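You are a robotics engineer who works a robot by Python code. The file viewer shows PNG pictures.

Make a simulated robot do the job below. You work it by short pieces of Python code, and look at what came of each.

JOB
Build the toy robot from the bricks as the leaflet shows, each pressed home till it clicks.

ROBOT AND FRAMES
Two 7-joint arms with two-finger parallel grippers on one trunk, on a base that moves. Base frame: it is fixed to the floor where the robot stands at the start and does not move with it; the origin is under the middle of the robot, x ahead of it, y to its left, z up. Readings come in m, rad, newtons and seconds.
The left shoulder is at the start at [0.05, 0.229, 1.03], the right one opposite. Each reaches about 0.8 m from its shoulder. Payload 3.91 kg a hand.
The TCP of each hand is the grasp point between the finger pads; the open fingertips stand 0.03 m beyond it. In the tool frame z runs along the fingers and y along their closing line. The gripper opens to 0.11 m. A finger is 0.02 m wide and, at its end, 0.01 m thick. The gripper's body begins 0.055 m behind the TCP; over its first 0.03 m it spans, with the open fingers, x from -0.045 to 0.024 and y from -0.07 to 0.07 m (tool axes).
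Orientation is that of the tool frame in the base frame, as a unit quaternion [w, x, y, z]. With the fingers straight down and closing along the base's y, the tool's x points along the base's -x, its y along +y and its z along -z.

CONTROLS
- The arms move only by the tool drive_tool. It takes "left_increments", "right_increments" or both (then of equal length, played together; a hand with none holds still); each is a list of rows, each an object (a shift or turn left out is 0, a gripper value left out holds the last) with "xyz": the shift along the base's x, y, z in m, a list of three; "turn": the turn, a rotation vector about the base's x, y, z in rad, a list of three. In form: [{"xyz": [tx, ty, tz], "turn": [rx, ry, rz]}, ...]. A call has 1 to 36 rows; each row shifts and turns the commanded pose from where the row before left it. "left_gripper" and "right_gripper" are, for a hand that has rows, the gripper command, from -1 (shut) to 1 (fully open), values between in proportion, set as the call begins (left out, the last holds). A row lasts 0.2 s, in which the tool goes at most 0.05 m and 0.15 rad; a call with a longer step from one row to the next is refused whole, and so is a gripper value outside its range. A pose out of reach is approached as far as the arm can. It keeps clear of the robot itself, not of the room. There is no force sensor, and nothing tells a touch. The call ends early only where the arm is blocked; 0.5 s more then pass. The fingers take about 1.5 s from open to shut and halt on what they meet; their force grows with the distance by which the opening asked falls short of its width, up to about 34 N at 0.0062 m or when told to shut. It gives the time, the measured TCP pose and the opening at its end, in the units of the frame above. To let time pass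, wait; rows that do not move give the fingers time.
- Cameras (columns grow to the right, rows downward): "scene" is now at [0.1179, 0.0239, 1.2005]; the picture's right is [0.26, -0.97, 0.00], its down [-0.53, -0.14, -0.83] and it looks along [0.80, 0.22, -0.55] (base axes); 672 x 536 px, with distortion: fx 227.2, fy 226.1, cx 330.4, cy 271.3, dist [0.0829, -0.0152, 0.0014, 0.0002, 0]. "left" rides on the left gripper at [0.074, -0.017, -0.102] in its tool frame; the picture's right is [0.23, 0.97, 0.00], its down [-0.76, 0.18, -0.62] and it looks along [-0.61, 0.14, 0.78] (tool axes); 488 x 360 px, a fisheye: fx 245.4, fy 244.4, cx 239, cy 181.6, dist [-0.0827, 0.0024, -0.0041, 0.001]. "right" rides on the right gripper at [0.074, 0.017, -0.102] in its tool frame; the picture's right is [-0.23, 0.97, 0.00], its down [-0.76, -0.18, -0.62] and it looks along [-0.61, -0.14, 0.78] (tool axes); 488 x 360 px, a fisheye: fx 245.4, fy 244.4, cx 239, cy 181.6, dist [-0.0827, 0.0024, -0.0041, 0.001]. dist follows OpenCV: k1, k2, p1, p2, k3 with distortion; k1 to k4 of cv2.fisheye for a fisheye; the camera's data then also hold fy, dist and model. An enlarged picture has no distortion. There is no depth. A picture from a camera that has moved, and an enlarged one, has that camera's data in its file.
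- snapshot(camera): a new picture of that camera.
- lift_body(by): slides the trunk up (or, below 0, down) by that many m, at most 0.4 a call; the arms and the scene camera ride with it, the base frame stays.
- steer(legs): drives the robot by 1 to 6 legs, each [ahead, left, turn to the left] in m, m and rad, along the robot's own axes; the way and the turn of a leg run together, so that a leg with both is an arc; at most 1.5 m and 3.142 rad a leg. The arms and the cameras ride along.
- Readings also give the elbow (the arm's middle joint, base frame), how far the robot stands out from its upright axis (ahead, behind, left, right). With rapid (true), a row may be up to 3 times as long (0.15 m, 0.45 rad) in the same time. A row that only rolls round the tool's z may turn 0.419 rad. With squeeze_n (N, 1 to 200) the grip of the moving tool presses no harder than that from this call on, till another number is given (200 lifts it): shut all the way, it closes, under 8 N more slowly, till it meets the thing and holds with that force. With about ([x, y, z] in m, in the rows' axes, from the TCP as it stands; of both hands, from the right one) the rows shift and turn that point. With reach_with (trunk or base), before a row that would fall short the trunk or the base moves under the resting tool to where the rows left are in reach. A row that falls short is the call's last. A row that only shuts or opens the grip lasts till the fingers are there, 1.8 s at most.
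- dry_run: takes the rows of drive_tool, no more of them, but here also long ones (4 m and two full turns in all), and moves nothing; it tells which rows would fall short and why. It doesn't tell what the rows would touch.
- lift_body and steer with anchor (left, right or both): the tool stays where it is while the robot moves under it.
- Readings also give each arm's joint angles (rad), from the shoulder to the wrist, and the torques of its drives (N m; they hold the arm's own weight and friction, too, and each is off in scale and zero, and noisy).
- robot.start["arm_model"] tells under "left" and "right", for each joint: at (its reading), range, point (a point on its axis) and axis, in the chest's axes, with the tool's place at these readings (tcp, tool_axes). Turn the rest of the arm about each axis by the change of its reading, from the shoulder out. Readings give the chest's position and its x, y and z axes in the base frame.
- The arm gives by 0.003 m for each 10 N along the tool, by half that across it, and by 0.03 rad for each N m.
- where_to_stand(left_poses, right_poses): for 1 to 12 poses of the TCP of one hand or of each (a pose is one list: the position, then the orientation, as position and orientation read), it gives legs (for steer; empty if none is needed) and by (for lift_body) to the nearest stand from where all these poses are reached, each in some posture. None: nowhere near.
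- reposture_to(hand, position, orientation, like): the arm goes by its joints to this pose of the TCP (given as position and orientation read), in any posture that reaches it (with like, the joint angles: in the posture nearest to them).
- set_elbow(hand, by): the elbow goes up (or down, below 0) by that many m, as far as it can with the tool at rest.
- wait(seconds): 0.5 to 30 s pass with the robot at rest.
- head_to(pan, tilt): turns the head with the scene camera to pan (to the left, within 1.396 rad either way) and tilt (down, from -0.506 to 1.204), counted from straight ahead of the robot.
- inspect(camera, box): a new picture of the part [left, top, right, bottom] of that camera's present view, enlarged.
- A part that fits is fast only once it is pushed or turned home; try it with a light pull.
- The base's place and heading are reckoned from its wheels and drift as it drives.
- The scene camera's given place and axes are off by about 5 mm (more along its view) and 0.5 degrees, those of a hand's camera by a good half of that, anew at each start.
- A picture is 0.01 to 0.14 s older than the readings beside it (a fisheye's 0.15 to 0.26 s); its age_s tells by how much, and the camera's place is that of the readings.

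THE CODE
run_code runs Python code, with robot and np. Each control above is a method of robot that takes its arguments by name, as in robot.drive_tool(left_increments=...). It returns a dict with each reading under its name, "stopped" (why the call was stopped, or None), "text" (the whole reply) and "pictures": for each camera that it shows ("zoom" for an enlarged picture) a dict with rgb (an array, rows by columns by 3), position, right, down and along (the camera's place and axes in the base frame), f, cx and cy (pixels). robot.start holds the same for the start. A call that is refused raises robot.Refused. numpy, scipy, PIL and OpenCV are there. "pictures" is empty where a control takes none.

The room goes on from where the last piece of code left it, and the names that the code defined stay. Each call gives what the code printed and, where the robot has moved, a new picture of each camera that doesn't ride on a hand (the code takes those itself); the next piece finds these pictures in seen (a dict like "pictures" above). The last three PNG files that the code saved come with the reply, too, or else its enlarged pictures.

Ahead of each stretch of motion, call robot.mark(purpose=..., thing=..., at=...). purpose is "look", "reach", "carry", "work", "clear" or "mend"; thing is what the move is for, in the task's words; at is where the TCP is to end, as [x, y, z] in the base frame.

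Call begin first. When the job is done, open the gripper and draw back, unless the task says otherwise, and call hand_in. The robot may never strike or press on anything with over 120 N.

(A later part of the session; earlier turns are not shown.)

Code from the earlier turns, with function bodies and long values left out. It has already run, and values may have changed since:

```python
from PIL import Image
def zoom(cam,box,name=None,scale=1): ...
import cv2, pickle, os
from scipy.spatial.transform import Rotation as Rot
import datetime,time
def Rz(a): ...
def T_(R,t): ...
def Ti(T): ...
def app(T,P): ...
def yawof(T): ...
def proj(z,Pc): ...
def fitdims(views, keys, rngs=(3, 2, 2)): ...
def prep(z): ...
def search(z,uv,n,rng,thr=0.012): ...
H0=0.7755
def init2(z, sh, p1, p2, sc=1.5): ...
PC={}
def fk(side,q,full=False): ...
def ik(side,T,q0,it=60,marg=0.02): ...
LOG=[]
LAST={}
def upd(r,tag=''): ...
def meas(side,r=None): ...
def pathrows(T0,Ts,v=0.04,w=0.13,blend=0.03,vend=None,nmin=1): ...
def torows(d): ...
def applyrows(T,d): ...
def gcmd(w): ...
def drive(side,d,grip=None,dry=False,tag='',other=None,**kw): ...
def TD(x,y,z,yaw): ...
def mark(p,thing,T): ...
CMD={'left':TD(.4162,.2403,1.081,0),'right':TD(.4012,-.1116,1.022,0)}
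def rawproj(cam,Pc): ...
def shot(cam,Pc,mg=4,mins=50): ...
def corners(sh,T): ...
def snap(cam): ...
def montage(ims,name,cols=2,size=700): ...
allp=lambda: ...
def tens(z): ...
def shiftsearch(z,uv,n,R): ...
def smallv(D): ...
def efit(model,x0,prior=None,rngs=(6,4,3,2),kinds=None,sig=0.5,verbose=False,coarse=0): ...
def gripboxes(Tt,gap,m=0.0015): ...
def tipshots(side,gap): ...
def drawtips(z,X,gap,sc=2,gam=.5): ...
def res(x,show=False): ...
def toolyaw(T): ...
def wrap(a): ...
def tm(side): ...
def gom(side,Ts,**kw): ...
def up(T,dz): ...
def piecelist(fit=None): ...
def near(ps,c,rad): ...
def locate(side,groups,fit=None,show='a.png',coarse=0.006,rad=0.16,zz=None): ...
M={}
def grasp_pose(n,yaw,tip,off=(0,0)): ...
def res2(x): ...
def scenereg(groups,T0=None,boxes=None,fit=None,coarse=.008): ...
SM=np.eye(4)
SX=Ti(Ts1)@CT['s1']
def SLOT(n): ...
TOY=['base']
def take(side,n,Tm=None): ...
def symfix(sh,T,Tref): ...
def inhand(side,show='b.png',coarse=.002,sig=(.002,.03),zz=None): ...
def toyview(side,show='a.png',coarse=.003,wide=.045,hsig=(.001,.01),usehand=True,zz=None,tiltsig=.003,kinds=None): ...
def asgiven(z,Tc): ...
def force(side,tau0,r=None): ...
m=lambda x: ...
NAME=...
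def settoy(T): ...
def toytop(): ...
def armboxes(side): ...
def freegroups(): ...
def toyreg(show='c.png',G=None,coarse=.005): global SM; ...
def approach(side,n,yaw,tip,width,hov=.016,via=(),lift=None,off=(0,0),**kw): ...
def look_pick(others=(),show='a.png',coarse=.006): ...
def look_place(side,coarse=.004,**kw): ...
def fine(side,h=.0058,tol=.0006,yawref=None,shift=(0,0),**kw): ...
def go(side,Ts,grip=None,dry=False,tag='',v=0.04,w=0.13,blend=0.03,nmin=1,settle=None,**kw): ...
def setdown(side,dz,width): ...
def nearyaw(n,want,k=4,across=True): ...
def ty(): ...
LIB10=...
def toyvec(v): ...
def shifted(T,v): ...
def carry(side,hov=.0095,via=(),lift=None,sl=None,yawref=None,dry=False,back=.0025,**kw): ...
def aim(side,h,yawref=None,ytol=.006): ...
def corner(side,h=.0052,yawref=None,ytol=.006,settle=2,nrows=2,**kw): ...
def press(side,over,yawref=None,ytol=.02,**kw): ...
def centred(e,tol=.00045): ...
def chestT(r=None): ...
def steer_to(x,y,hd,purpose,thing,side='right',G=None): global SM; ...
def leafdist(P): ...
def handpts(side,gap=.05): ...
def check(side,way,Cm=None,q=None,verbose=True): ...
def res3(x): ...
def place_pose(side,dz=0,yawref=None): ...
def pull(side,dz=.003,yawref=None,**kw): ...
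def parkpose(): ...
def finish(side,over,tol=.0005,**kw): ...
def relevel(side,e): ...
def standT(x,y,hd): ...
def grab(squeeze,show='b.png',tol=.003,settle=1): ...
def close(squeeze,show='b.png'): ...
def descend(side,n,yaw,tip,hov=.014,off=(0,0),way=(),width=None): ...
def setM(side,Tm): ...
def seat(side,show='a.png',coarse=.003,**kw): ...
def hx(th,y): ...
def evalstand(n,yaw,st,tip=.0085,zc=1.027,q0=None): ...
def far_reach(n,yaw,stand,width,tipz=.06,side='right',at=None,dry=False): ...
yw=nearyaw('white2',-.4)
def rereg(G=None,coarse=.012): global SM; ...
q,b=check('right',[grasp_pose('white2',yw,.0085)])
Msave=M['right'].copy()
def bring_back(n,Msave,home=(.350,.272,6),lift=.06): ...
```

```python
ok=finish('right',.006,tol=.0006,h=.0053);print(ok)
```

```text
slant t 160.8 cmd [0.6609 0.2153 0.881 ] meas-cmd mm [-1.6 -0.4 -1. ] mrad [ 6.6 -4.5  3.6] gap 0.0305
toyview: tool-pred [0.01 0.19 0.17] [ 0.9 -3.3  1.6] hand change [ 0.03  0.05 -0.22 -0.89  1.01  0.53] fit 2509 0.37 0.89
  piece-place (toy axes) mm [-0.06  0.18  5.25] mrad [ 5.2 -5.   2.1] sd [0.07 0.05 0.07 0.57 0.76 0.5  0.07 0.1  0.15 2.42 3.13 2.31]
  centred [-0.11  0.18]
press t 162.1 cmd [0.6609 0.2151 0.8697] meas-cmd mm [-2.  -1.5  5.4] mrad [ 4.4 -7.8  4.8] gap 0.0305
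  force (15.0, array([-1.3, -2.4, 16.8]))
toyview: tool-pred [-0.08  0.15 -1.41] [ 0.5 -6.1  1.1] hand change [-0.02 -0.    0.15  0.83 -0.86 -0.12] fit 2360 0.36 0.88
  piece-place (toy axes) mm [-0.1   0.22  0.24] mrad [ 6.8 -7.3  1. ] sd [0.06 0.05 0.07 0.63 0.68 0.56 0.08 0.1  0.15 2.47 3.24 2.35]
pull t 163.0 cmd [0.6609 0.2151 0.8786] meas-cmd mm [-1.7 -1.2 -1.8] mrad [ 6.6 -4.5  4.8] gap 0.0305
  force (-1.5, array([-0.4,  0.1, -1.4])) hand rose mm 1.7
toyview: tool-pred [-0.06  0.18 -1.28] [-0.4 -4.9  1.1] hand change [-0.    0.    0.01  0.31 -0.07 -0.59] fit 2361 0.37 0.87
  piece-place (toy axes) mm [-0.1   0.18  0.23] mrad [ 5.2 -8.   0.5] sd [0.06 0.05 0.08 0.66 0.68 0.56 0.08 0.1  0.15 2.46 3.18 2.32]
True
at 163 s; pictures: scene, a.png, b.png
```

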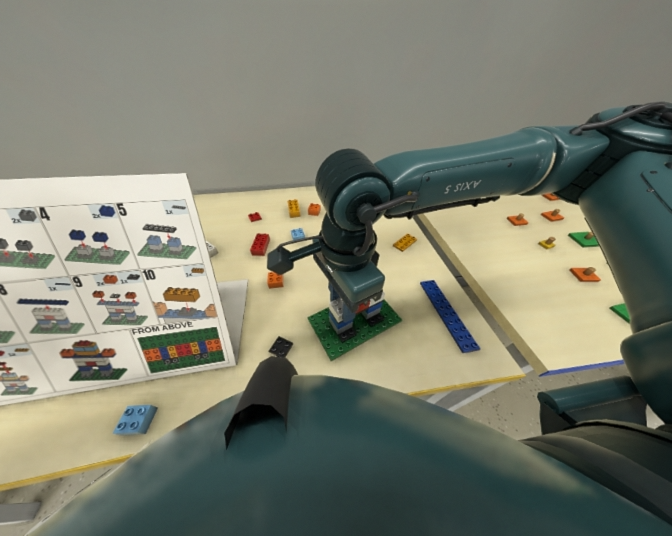

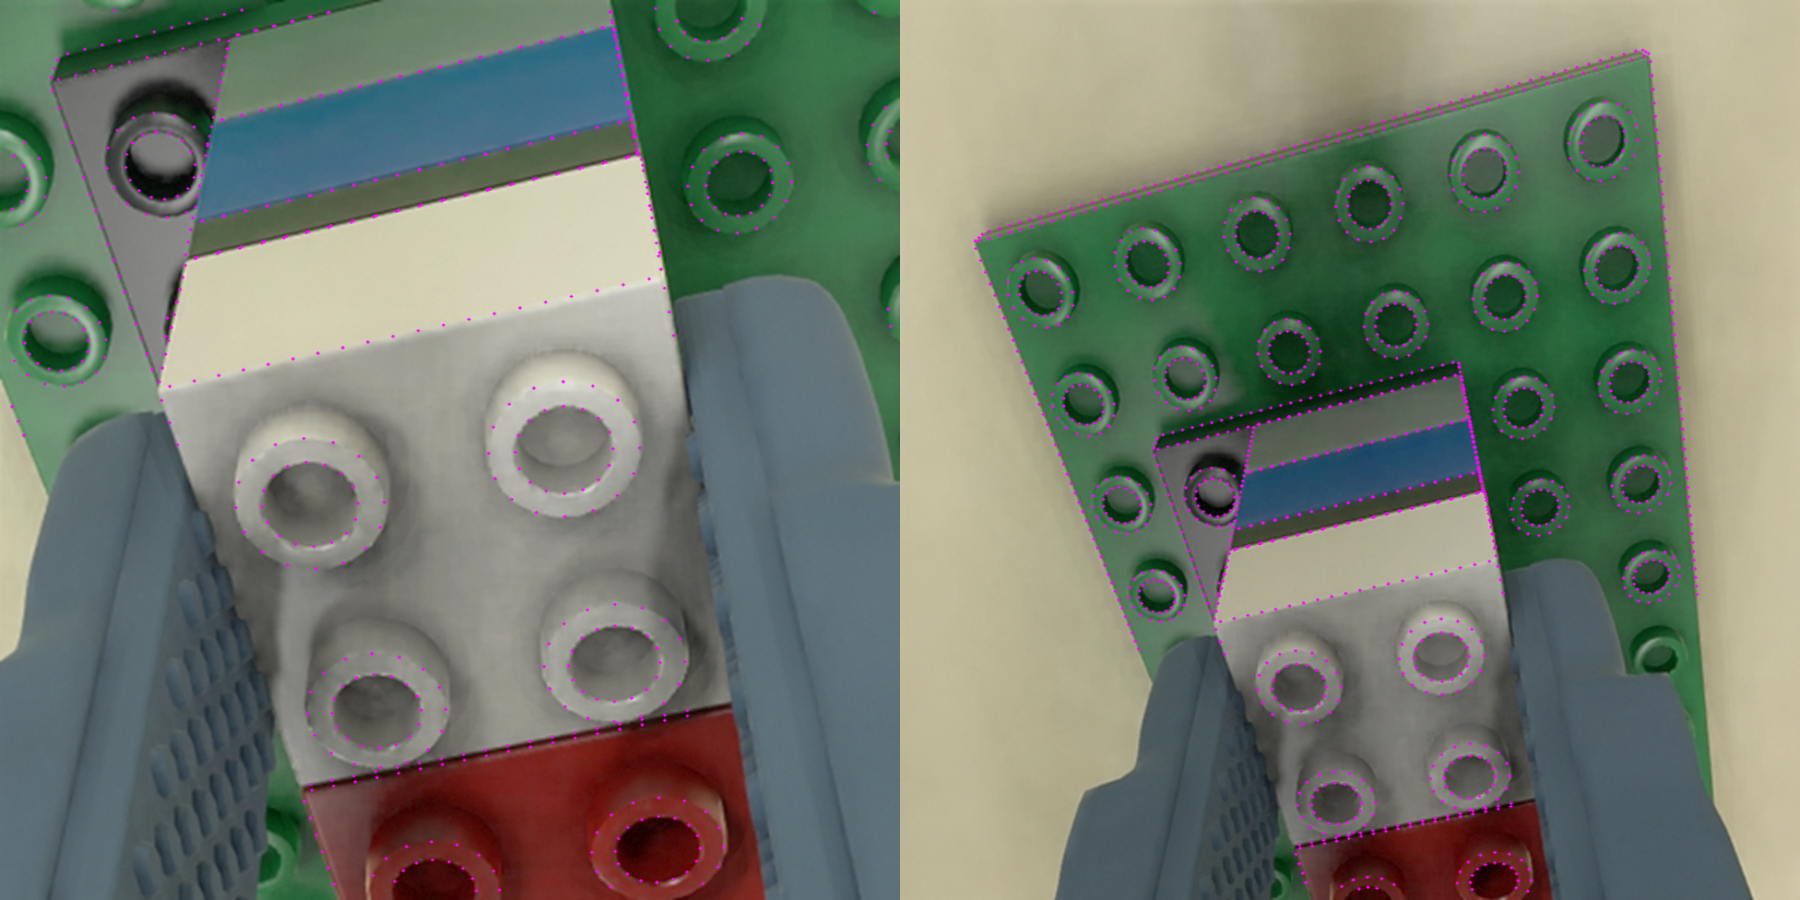

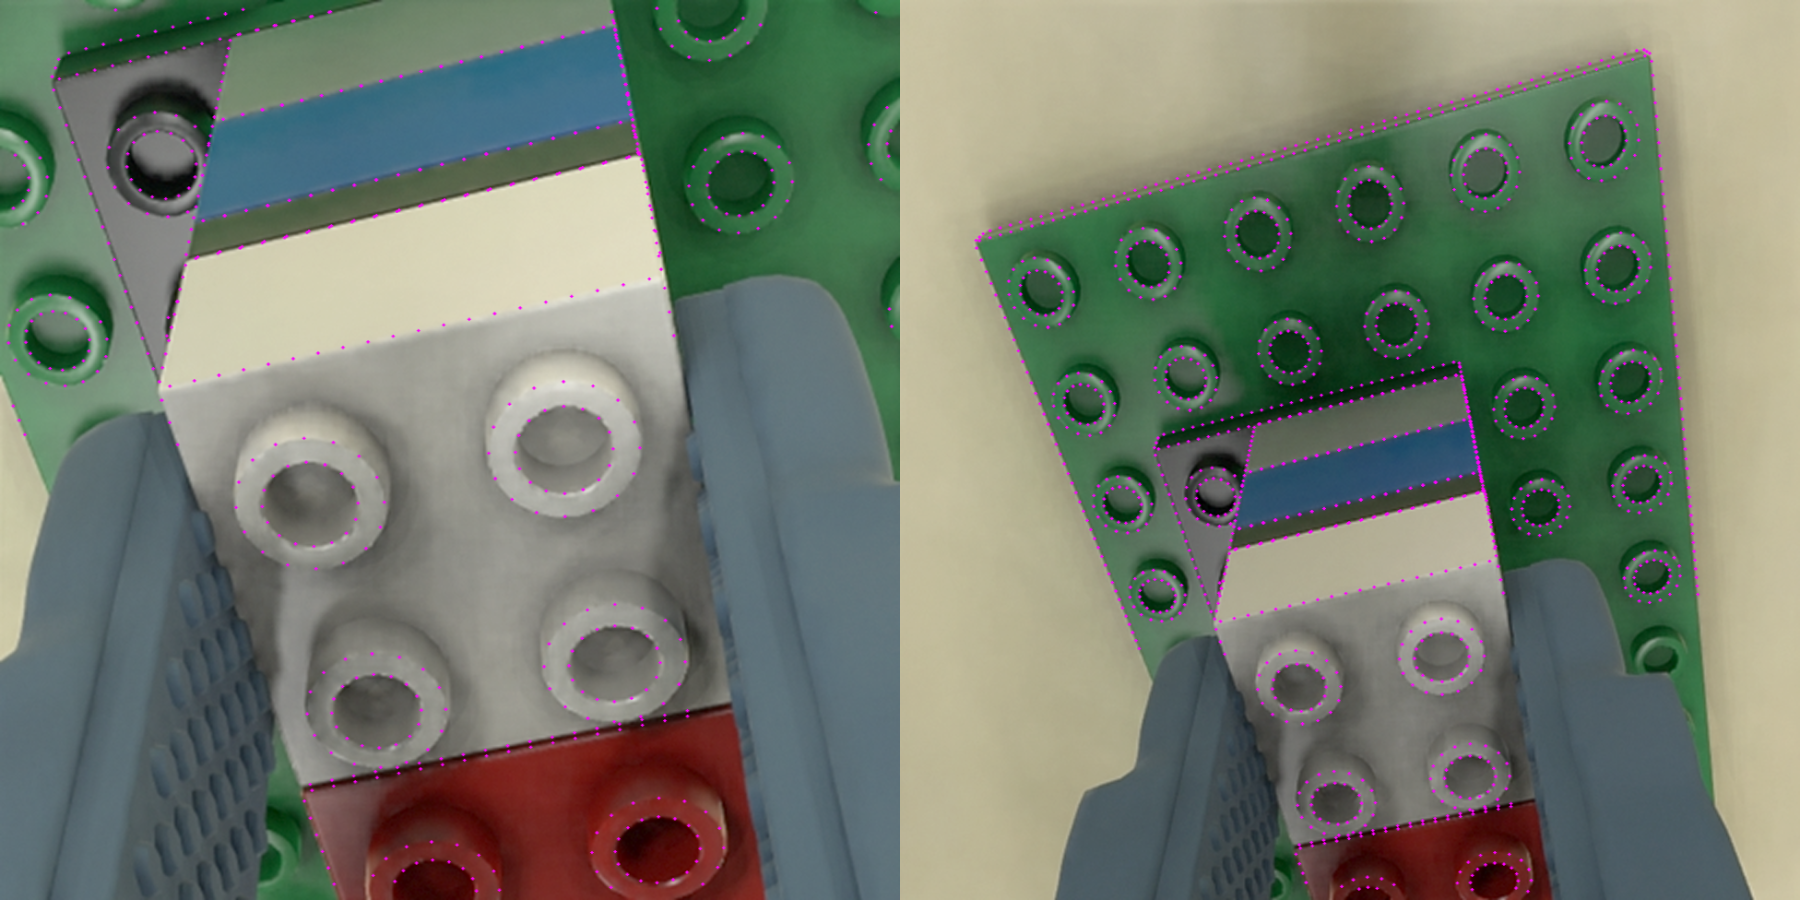

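```python
def far_reach(n,yaw,stand,width,tipz=.06,side='right',at=None,G2=None):
    G=grasp_pose(n,yaw,tipz) if at is None else at
    Cm=Ti(M[side])@chestT();W=Cm@Ti(standT(*stand))@G;T0=tm(side);zt=max(toytop()+.03+.02,W[2,3])
    A=up(T0,zt-T0[2,3]);d=W[:2,3]-T0[:2,3];L=np.linalg.norm(d);way=[A]
    if zt>W[2,3]+.02:
        B=A.copy();B[:2,3]+=d/L*.13;B[:3,:3]=Rot.from_rotvec(Rot.from_matrix(W[:3,:3]@A[:3,:3].T).as_rotvec()*.13/L).as_matrix()@A[:3,:3];way.append(B)
    way.append(W)
    r=gom(side,way,dry=True,blend=.025,settle=0)
    if 'short' in r['text']: raise RuntimeError('short')
    mark('reach',NAME[n],M[side]@G)
    gom(side,way,grip=gcmd(width),tag='stretch',blend=.025,settle=0)
    toyreg()
    steer_to(*stand,'reach',NAME[n]);rereg(G2)
setdown('right',.0029,.040)
relevel('right',(.003,-.003))
yw=nearyaw('w26',.7,2)
far_reach('w26',yw,(.299,.282,55),.0293,G2=[['lbF'],['k22'],['or2'],['yel','lb1','or1']])
print(tm('right')[:3,3],np.degrees(toolyaw(tm('right'))),LAST['right_elbow'])
q,b=check('right',[grasp_pose('w26',yw,.02)])
assert min(b.values())>.035
descend('right','w26',yw,.0200,hov=.012)
Msave=M['right'].copy()
look_pick(['red24']);
```

```text
set down t 163.5 cmd [0.6609 0.2151 0.8757] meas-cmd mm [-1.7 -1.3 -1.7] mrad [ 5.  -3.4  4.8] gap 0.0305
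open t 164.0 cmd [0.6609 0.2151 0.8757] meas-cmd mm [-1.7 -1.3 -1.6] mrad [ 5.  -3.4  4.8] gap 0.0404
dry 12 every row is in reach
stretch t 166.9 cmd [ 0.9374 -0.0571  0.8655] meas-cmd mm [-3.1 -3.6  3.2] mrad [-2.2 -3.9 -3.3] gap 0.0315
scenereg [-0.13 -0.16 -0.02] [ 0.1 -0.3  0.1] 3976 0.24 0.96
toy moved [0. 0. 0.] 1 0.0
steer t 170.6 leg [-0.0332  0.0316] 0.8774359637898197 chest [0.2979, 0.2803, 1.0394] 55.20700417269927 stopped None
scenereg [ 2.87  1.3  -0.46] [-7.7 -0.  -1.4] 888 0.37 0.9
  map shift at table [ 2.7 -2.5  0. ] -1.4
[0.9317 0.5394 0.8608] 44.714941249013755 [0.8188, 0.2547, 1.0379]
room {'upper': 0.101, 'fore': 0.052, 'wrist': 0.109, 'hand': 0.063} ik err 0.0 q [ 1.5   0.82 -1.52  1.13 -1.61  1.55 -2.64] elbow [0.8231 0.2556 1.0214] reach 0.536
dry 5 every row is in reach
hover w26 t 171.4 cmd [0.9264 0.5336 0.8413] meas-cmd mm [ 3.2 -5.7  8.7] mrad [ 5.6 -8.5  4.7] gap 0.0318
locate: map-pred mm [0.28 0.22 0.02] mrad [-0.  -0.6 -2.9] sd [0.12 0.12 0.18 2.49 1.88 1.19] 878 0.83 0.57 tips above table 31.2
at 171 s; pictures: scene, c.png, a.png
```

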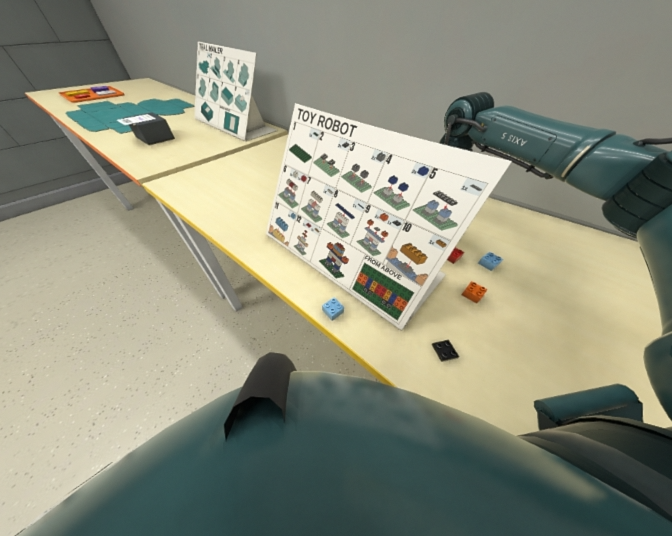

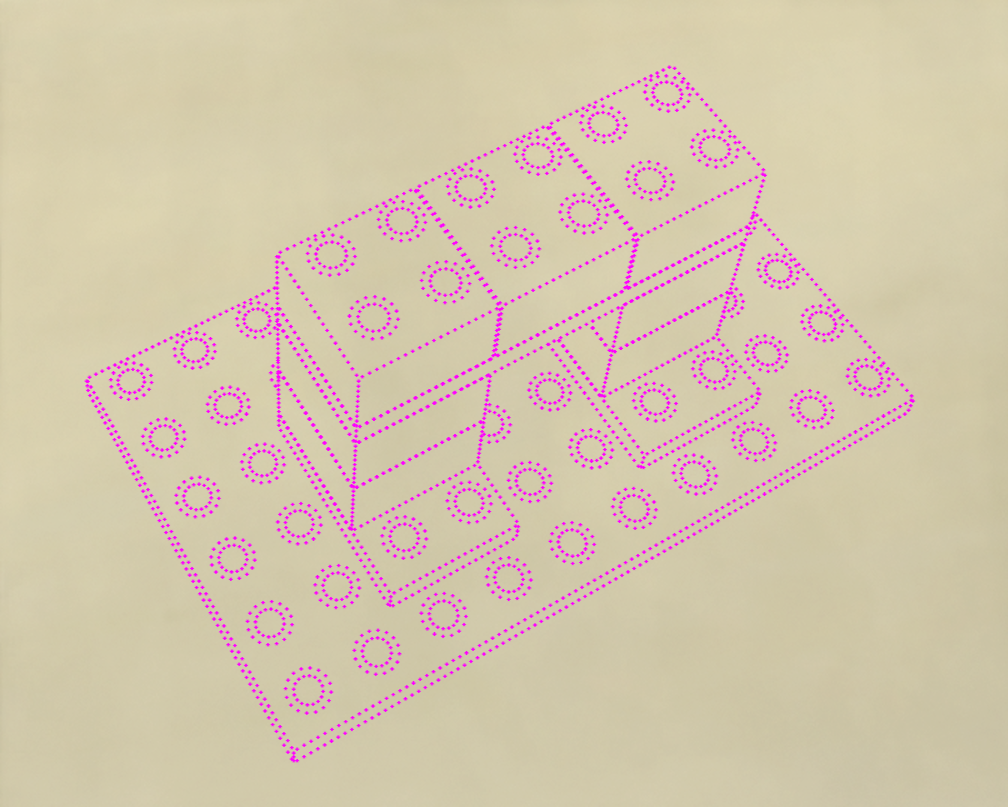

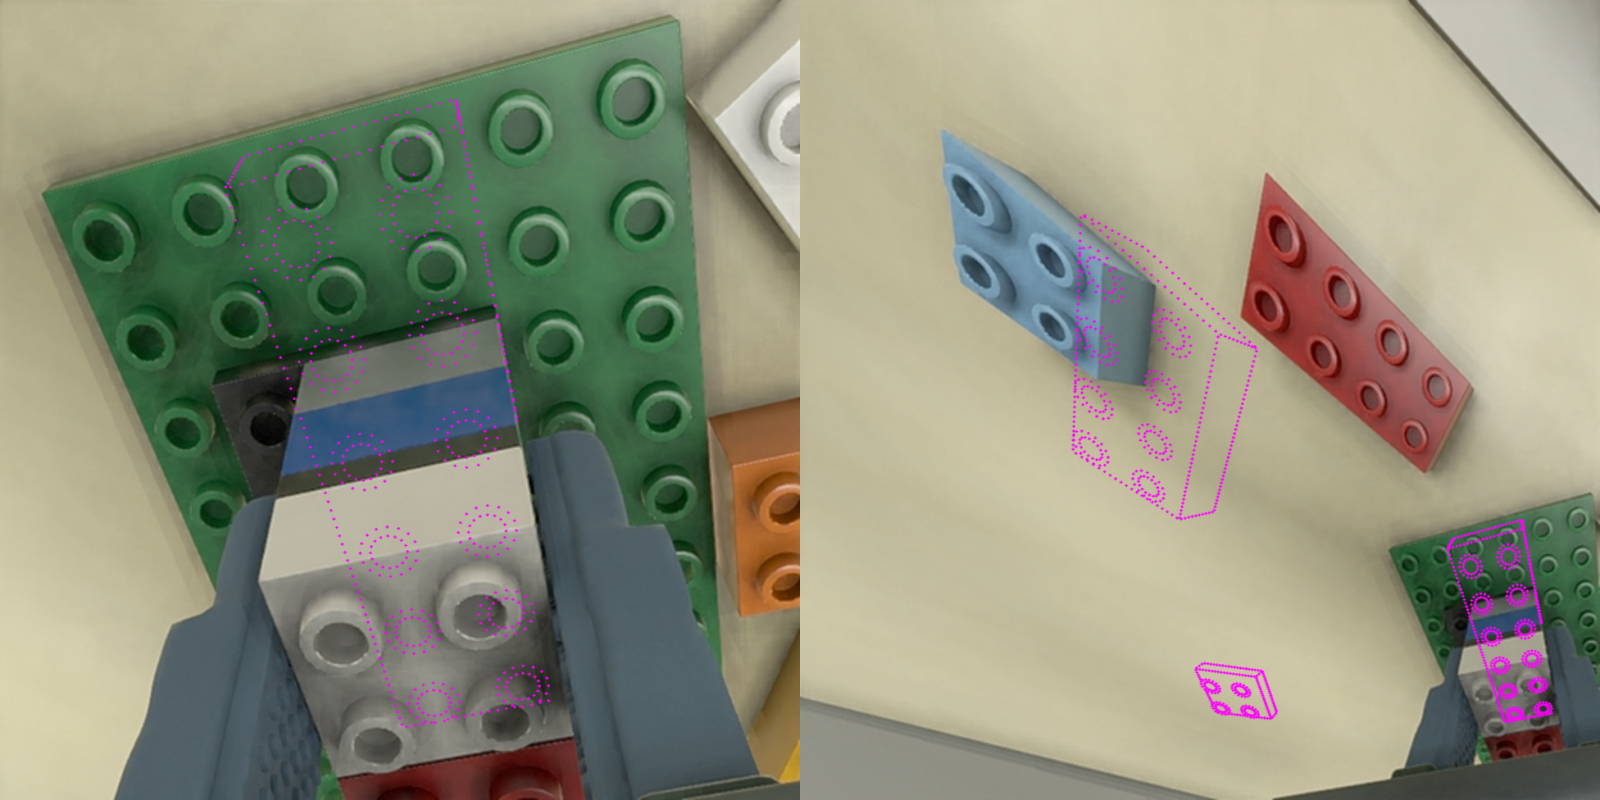

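```python
import inspect as _i
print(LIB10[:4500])
for n,p in PC.items(): print(n,p['sh'],np.round(p['T'][:3,3],4),round(np.degrees(yawof(p['T'])),1),n in TOY)
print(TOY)
```

```text
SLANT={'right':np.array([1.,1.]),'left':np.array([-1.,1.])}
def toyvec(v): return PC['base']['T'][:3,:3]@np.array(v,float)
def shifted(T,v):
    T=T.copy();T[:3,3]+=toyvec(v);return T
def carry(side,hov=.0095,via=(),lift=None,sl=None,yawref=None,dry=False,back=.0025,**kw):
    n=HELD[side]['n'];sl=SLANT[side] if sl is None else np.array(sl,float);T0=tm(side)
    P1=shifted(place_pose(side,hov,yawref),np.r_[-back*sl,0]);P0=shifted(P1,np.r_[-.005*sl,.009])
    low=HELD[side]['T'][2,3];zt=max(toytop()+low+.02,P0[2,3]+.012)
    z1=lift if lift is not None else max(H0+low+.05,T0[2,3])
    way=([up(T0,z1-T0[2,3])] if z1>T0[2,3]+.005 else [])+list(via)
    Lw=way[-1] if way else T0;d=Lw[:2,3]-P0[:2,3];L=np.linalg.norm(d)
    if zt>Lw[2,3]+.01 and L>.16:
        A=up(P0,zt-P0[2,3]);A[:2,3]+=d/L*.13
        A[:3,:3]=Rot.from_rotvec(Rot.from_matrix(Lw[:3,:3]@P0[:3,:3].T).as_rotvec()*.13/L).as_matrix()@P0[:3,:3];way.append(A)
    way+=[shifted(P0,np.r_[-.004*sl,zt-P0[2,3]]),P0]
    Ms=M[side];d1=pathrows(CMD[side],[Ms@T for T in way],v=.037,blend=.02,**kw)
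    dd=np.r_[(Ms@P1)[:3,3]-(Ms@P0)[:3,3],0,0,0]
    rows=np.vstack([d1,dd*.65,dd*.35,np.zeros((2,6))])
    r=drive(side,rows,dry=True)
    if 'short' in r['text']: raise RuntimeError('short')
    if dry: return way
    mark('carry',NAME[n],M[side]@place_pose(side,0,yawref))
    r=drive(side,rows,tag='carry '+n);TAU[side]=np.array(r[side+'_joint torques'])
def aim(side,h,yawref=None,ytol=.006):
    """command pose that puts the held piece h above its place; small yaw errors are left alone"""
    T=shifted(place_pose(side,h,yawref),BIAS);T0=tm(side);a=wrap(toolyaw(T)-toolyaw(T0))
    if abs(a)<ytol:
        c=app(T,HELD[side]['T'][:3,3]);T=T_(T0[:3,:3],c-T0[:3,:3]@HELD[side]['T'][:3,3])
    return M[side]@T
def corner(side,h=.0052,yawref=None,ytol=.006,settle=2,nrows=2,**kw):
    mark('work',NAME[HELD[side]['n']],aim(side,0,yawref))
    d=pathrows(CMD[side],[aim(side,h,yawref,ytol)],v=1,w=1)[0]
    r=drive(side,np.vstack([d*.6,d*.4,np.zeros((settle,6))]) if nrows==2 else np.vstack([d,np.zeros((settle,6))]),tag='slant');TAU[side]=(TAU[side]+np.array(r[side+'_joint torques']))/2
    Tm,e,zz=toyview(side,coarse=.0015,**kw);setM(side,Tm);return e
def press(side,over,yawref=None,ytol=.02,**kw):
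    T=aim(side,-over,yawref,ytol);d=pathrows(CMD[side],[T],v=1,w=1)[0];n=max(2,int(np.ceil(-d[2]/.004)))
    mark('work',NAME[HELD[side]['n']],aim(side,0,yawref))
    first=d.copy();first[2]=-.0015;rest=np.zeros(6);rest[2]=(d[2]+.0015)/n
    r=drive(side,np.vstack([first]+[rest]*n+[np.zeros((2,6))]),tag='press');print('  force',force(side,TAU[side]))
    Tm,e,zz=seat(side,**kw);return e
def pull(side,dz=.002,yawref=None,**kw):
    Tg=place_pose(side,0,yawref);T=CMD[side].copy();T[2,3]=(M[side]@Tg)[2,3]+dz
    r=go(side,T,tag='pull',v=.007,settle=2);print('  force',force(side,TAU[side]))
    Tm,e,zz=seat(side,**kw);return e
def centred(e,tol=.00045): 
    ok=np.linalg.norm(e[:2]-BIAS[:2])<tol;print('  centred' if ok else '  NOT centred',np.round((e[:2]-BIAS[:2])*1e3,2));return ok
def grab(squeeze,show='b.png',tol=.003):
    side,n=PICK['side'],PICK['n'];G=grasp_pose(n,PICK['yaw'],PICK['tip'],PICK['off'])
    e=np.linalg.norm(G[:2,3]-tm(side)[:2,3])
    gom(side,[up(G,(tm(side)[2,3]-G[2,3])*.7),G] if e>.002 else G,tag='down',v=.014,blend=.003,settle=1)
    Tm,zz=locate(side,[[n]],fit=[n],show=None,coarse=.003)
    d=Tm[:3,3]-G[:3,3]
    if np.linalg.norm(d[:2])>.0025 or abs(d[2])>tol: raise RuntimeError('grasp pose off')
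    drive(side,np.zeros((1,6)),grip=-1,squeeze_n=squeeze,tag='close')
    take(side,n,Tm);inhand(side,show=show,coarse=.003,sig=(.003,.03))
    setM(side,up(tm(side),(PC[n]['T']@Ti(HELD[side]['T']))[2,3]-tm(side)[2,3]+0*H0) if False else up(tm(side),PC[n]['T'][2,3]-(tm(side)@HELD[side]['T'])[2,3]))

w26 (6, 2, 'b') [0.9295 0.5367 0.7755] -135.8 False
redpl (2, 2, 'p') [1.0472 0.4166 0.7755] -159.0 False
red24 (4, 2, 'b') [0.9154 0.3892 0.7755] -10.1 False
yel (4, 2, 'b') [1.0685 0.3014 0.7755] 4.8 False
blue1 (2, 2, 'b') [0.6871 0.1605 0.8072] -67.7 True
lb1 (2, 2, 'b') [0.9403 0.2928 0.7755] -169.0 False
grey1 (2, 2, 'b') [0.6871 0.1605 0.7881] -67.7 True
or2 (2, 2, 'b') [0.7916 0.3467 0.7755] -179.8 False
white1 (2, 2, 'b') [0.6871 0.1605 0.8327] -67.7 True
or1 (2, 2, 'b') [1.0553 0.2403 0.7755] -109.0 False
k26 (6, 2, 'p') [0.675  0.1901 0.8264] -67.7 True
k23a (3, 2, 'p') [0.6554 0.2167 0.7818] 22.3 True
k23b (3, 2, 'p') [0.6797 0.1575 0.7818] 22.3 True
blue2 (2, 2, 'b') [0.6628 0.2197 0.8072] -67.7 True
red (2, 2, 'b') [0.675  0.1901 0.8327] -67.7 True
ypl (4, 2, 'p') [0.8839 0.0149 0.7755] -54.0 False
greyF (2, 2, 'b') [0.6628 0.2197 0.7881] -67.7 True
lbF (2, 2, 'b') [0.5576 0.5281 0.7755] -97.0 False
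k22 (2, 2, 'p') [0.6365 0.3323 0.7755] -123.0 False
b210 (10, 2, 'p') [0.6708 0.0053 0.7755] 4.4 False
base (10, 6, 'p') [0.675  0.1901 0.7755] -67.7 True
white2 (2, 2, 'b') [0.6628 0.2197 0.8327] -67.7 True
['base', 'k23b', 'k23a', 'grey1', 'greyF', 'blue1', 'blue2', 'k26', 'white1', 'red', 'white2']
at 171 s; pictures: none, as the robot has not moved
```

```python
s=snap('scene');r_=snap('right');l_=snap('left')
Image.fromarray(cv2.resize(s['rgb'],None,fx=2,fy=2,interpolation=cv2.INTER_CUBIC)).save('a.png')
Image.fromarray(cv2.resize((255*(r_['rgb']/255.)**.8).astype(np.uint8),None,fx=2.6,fy=2.6,interpolation=cv2.INTER_CUBIC)).save('b.png')
Image.fromarray(cv2.resize(l_['rgb'],None,fx=2,fy=2,interpolation=cv2.INTER_CUBIC)).save('c.png')
print({k:v for k,v in LAST.items() if k not in('pictures','text')})
print(tm('right'),np.degrees(toolyaw(tm('right'))));print(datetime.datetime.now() if hasattr(datetime,'datetime') else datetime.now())
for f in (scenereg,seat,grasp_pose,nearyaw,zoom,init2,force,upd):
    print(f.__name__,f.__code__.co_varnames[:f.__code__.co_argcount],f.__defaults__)
```

```text
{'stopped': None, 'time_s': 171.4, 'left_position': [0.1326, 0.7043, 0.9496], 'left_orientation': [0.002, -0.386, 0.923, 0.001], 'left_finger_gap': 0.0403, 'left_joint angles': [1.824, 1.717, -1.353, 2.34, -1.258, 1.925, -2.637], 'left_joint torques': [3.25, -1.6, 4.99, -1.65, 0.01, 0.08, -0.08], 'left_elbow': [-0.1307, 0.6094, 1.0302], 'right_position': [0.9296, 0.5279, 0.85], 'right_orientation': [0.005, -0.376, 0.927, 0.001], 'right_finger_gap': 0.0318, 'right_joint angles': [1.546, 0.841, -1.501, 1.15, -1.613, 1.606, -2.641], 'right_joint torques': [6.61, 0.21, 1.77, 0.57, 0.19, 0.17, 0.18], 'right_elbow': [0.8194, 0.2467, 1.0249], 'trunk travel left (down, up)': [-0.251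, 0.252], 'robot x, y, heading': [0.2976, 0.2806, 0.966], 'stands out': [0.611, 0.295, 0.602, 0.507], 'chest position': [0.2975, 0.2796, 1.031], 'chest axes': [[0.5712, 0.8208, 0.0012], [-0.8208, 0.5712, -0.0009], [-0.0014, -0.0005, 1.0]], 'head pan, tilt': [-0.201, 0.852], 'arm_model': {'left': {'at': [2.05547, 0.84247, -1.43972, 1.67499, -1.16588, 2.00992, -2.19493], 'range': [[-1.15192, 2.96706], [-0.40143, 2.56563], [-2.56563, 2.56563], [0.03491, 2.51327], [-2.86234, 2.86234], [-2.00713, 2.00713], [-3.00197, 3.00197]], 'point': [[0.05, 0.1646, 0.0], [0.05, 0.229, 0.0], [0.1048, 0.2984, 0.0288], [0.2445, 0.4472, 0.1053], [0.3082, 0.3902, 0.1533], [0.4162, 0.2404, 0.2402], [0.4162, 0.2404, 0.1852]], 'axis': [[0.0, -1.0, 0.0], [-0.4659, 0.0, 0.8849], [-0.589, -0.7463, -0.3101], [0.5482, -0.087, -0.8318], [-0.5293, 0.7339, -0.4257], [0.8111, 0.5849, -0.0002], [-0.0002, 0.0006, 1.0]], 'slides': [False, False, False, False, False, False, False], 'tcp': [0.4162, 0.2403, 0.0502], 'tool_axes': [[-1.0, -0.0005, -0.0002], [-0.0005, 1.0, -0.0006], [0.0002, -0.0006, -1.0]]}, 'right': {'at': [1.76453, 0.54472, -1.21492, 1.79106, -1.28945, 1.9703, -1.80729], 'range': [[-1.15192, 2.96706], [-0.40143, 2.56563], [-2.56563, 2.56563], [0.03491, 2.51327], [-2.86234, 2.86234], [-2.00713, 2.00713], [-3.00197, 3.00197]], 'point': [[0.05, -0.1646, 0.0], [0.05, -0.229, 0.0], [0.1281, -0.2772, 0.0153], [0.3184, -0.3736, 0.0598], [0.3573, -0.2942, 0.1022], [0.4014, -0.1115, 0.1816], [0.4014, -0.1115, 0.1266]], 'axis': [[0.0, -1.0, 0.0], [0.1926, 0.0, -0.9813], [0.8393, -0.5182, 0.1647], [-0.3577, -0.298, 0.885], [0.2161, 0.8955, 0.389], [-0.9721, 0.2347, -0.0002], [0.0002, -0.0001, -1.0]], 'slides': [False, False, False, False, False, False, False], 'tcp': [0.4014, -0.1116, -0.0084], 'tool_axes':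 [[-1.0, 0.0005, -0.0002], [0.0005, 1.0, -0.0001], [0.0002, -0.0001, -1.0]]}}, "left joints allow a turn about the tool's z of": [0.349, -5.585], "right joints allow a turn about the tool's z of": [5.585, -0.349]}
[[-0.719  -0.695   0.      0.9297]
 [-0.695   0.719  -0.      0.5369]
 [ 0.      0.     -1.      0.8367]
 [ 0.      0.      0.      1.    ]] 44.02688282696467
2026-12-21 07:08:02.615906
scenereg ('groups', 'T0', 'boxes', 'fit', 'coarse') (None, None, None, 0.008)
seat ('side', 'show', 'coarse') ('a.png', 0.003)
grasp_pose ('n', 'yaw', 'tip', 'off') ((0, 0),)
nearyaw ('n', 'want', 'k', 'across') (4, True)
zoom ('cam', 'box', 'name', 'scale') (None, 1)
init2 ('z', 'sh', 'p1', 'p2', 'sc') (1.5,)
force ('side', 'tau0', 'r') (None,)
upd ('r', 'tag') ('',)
at 171 s; pictures: a.png, b.png, c.png
```

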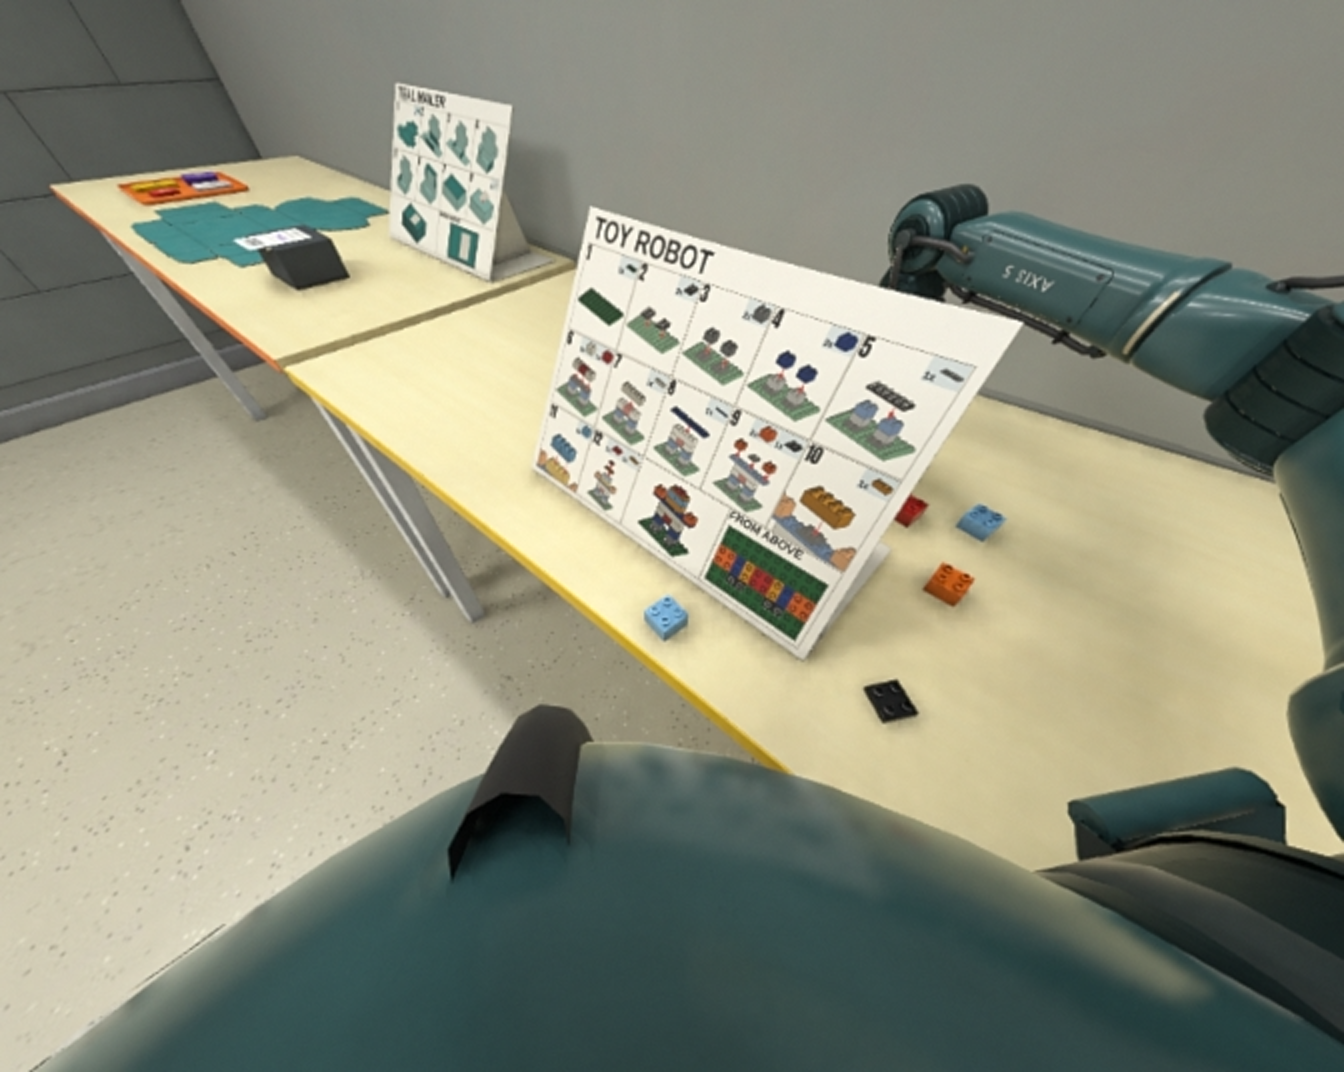

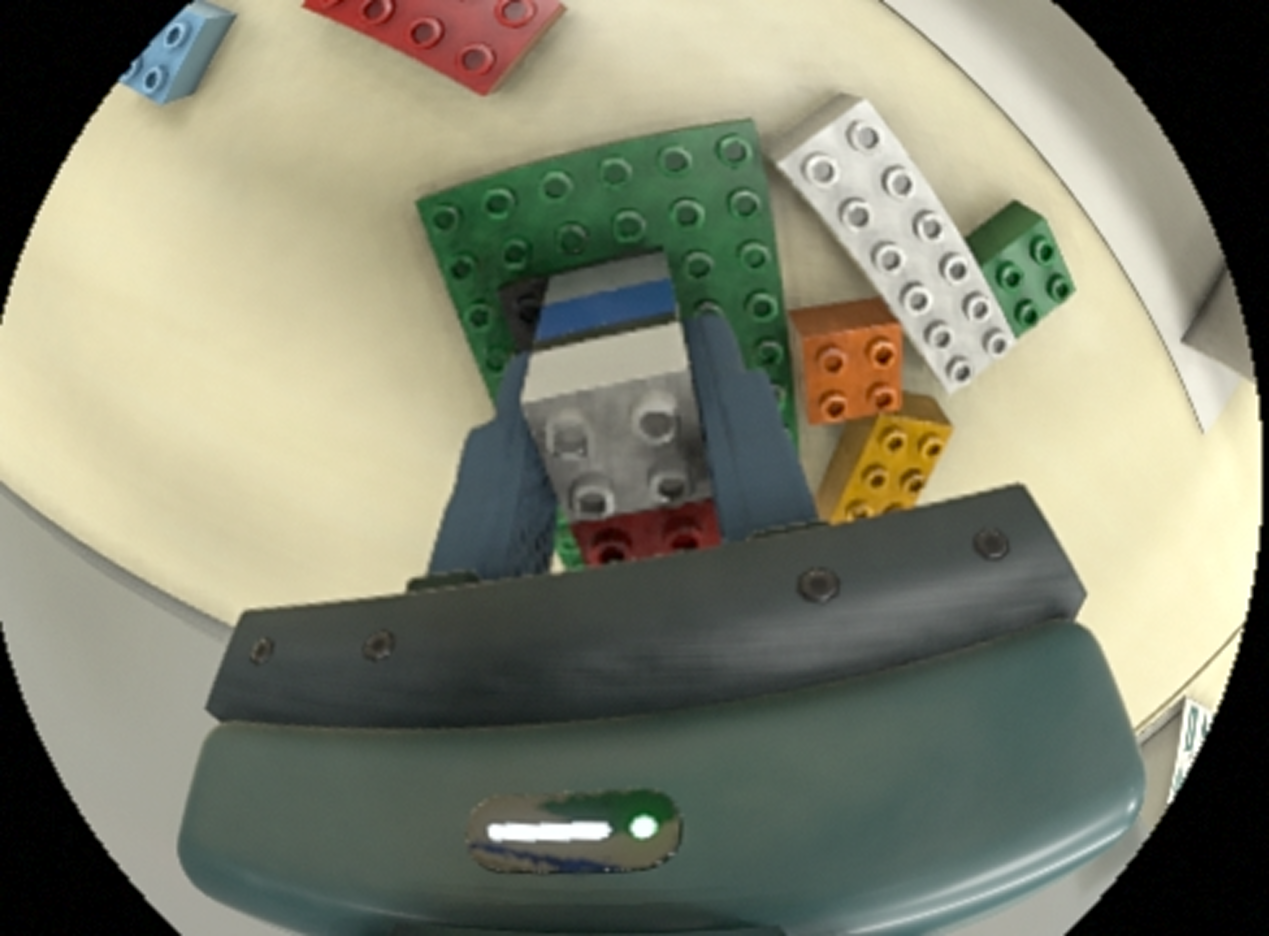

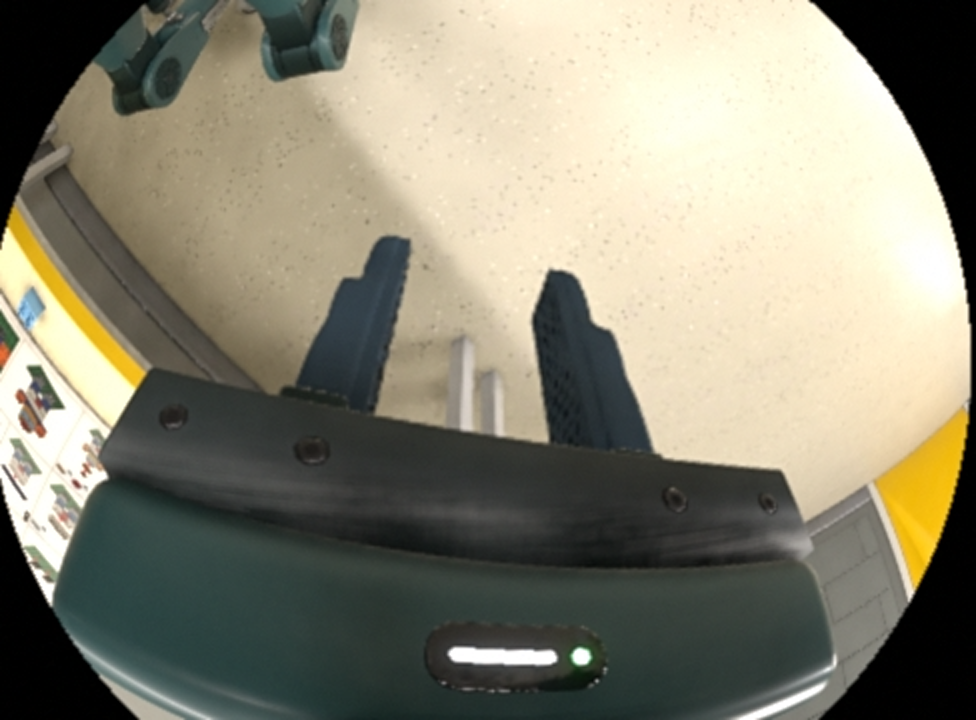

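```python
zA=robot.inspect(camera='right',box=[150,20,330,230])['pictures']['zoom'];zA['cam']='right'
zB=robot.inspect(camera='right',box=[280,20,440,210])['pictures']['zoom'];zB['cam']='right'
zC=robot.inspect(camera='right',box=[30,0,240,110])['pictures']['zoom'];zC['cam']='right'
for z_,nm_ in((zA,'a'),(zB,'b'),(zC,'c')):
    print(z_['rgb'].shape,z_['f']);Image.fromarray(cv2.resize((255*(z_['rgb']/255.)**.8).astype(np.uint8),None,fx=1.5,fy=1.5,interpolation=cv2.INTER_CUBIC)).save(nm_+'.png')
def ispic(o): return isinstance(o,dict) and 'rgb' in o
for k,v in list(globals().items()):
    if ispic(v): print(k,v['rgb'].shape,np.round(v['position'],3),np.round(v['along'],2),round(v['f']))
    elif isinstance(v,(list,tuple)) and len(v) and ispic(v[0]): print(k,'list',len(v),np.round(v[0]['position'],3))
    elif isinstance(v,dict) and len(v) and ispic(next(iter(v.values()))): print(k,'dict',list(v)[:20],np.round(next(iter(v.values()))['position'],3))
print(len(LOG),type(LOG[0]),LOG[0] if not isinstance(LOG[0],dict) else list(LOG[0]));print(os.listdir('.'))
```

```text
(488, 488, 3) 438.5
(488, 488, 3) 210.7
(488, 488, 3) 227.0
seen dict ['scene'] [0.373 0.359 1.179]
z (488, 488, 3) [0.639 0.289 0.929] [ 0.11 -0.61 -0.78] 1185
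zs (538, 672, 3) [0.118 0.024 1.2  ] [ 0.8   0.22 -0.55] 2030
zl (488, 488, 3) [0.342 0.224 1.185] [ 0.61  0.14 -0.78] 1091
zr (488, 488, 3) [ 0.326 -0.095  1.123] [ 0.61 -0.14 -0.78] 114
s (536, 672, 3) [0.373 0.359 1.179] [ 0.48  0.46 -0.75] 227
zt (538, 672, 3) [0.118 0.024 1.2  ] [ 0.8   0.22 -0.55] 964
zl2 (488, 488, 3) [0.342 0.224 1.185] [ 0.61  0.14 -0.78] 114
za (538, 672, 3) [0.118 0.024 1.199] [ 0.8   0.22 -0.55] 1930
zb (538, 672, 3) [0.118 0.024 1.2  ] [ 0.8   0.22 -0.55] 1808
zc (538, 672, 3) [0.118 0.024 1.2  ] [ 0.8   0.22 -0.55] 2726
zd (538, 672, 3) [0.118 0.024 1.2  ] [ 0.8   0.22 -0.55] 1139
zbl (538, 672, 3) [0.118 0.024 1.2  ] [ 0.8   0.22 -0.55] 2544
zlf (538, 672, 3) [0.118 0.024 1.2  ] [ 0.8   0.22 -0.55] 988
zw (538, 672, 3) [0.118 0.024 1.2  ] [ 0.8   0.22 -0.55] 755
zl3 (488, 488, 3) [0.185 0.364 1.061] [ 0.61  0.14 -0.78] 114
s1 (536, 672, 3) [0.464 0.259 1.176] [ 0.65 -0.13 -0.75] 227
ZS1 list 8 [0.464 0.259 1.176]
r1 (360, 488, 3) [0.685 0.182 1.123] [ 0.61 -0.14 -0.78] 245
l1 (360, 488, 3) [0.542 0.639 1.06 ] [ 0.61  0.14 -0.78] 245
ZR1 list 5 [0.685 0.182 1.123]
ZL1 list 2 [0.542 0.639 1.06 ]
zz list 2 [0.856 0.387 0.948]
zq (488, 488, 3) [0.542 0.639 1.061] [ 0.61  0.14 -0.78] 114
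zq2 (488, 488, 3) [0.672 0.231 0.933] [ 0.1  -0.62 -0.78] 114
r_ (360, 488, 3) [0.864 0.489 0.953] [ 0.54  0.33 -0.77] 245
l_ (360, 488, 3) [0.092 0.64  1.053] [ 0.33  0.53 -0.78] 245
zA (488, 488, 3) [0.864 0.489 0.953] [ 0.54  0.33 -0.77] 438
zB (488, 488, 3) [0.864 0.489 0.953] [ 0.54  0.33 -0.77] 211
zC (488, 488, 3) [0.864 0.489 0.953] [ 0.54  0.33 -0.77] 227
z_ (488, 488, 3) [0.864 0.489 0.953] [ 0.54  0.33 -0.77] 227
122 <class 'tuple'> ('start', {'stopped': None, 'time_s': 0.0, 'left_position': [0.415, 0.2397, 1.08], 'left_orientation': [0.0, 0.0, 1.0, 0.001], 'left_finger_gap': 0.1102, 'left_joint angles': [2.056, 0.843, -1.44, 1.676, -1.166, 2.011, -2.196], 'left_joint torques': [11.02, -2.1, 5.83, -1.94, 0.01, 0.06, -0.09], 'left_elbow': [0.2435, 0.4465, 1.1323], 'right_position': [0.402, -0.1115, 1.0233], 'right_orientation': [0.0, 0.001, 1.0, 0.0], 'right_finger_gap': 0.1101, 'right_joint angles': [1.765, 0.545, -1.215, 1.791, -1.29, 1.97, -1.806], 'right_joint torques': [12.48, 0.07, 5.9, -0.93, 0.09, 0.01, 0.09], 'right_elbow': [0.3186, -0.374, 1.0892], 'trunk travel left (down, up)': [-0.25, 0.253], 'robot x, y, heading': [-0.0018, 0.0006, -0.001], 'stands out': [0.464, 0.295, 0.513, 0.44], 'chest position': [0.0004, -0.0009, 1.0297], 'chest axes': [[1.0, 0.0, 0.0], [0.0, 1.0, 0.0], [0.0, 0.0, 1.0]], 'head pan, tilt': [0.264, 0.585], 'arm_model': {'left': {'at': [2.05547, 0.84247, -1.43972, 1.67499, -1.16588, 2.00992, -2.19493], 'range': [[-1.15192, 2.96706], [-0.40143, 2.56563], [-2.56563, 2.56563], [0.03491, 2.51327], [-2.86234, 2.86234], [-2.00713, 2.00713], [-3.00197, 3.00197]], 'point': [[0.05, 0.1646, 0.0], [0.05, 0.229, 0.0], [0.1048, 0.2984, 0.0288], [0.2445, 0.4472, 0.1053], [0.3082, 0.3902, 0.1533], [0.4162, 0.2404, 0.2402], [0.4162, 0.2404, 0.1852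]], 'axis': [[0.0, -1.0, 0.0], [-0.4659, 0.0, 0.8849], [-0.589, -0.7463, -0.3101], [0.5482, -0.087, -0.8318], [-0.5293, 0.7339, -0.4257], [0.8111, 0.5849, -0.0002], [-0.0002, 0.0006, 1.0]], 'slides': [False, False, False, False, False, False, False], 'tcp': [0.4162, 0.2403, 0.0502], 'tool_axes': [[-1.0, -0.0005, -0.0002], [-0.0005, 1.0, -0.0006], [0.0002, -0.0006, -1.0]]}, 'right': {'at': [1.76453, 0.54472, -1.21492, 1.79106, -1.28945, 1.9703, -1.80729], 'range': [[-1.15192, 2.96706], [-0.40143, 2.56563], [-2.56563, 2.56563], [0.03491, 2.51327], [-2.86234, 2.86234], [-2.00713, 2.00713], [-3.00197, 3.00197]], 'point': [[0.05, -0.1646, 0.0], [0.05, -0.229, 0.0], [0.1281, -0.2772, 0.0153], [0.3184, -0.3736, 0.0598], [0.3573, -0.2942, 0.1022], [0.4014, -0.1115, 0.1816], [0.4014, -0.1115, 0.1266]], 'axis': [[0.0, -1.0, 0.0], [0.1926, 0.0, -0.9813], [0.8393, -0.5182, 0.1647], [-0.3577, -0.298, 0.885], [0.2161, 0.8955, 0.389], [-0.9721, 0.2347, -0.0002], [0.0002, -0.0001, -1.0]], 'slides': [False, False, False, False, False, False, False], 'tcp': [0.4014, -0.1116, -0.0084], 'tool_axes': [[-1.0, 0.0005, -0.0002], [0.0005, 1.0, -0.0001], [0.0002, -0.0001, -1.0]]}}}, {'left': array([[-1.    ,  0.    ,  0.    ,  0.4162],
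       [ 0.    ,  1.    ,  0.    ,  0.2403],
       [ 0.    ,  0.    , -1.    ,  1.081 ],
       [ 0.    ,  0.    ,  0.    ,  1.    ]]), 'right': array([[-1.    ,  0.    ,  0.    ,  0.4012],
       [ 0.    ,  1.    ,  0.    , -0.1116],
       [ 0.    ,  0.    , -1.    ,  1.022 ],
       [ 0.    ,  0.    ,  0.    ,  1.    ]])})
['now.json', '.link', '.new', 'a.png', '.mark', 'c.png', '.shown', 'printed.txt', 'pics', 'b.png']
at 171 s; pictures: a.png, b.png, c.png
```

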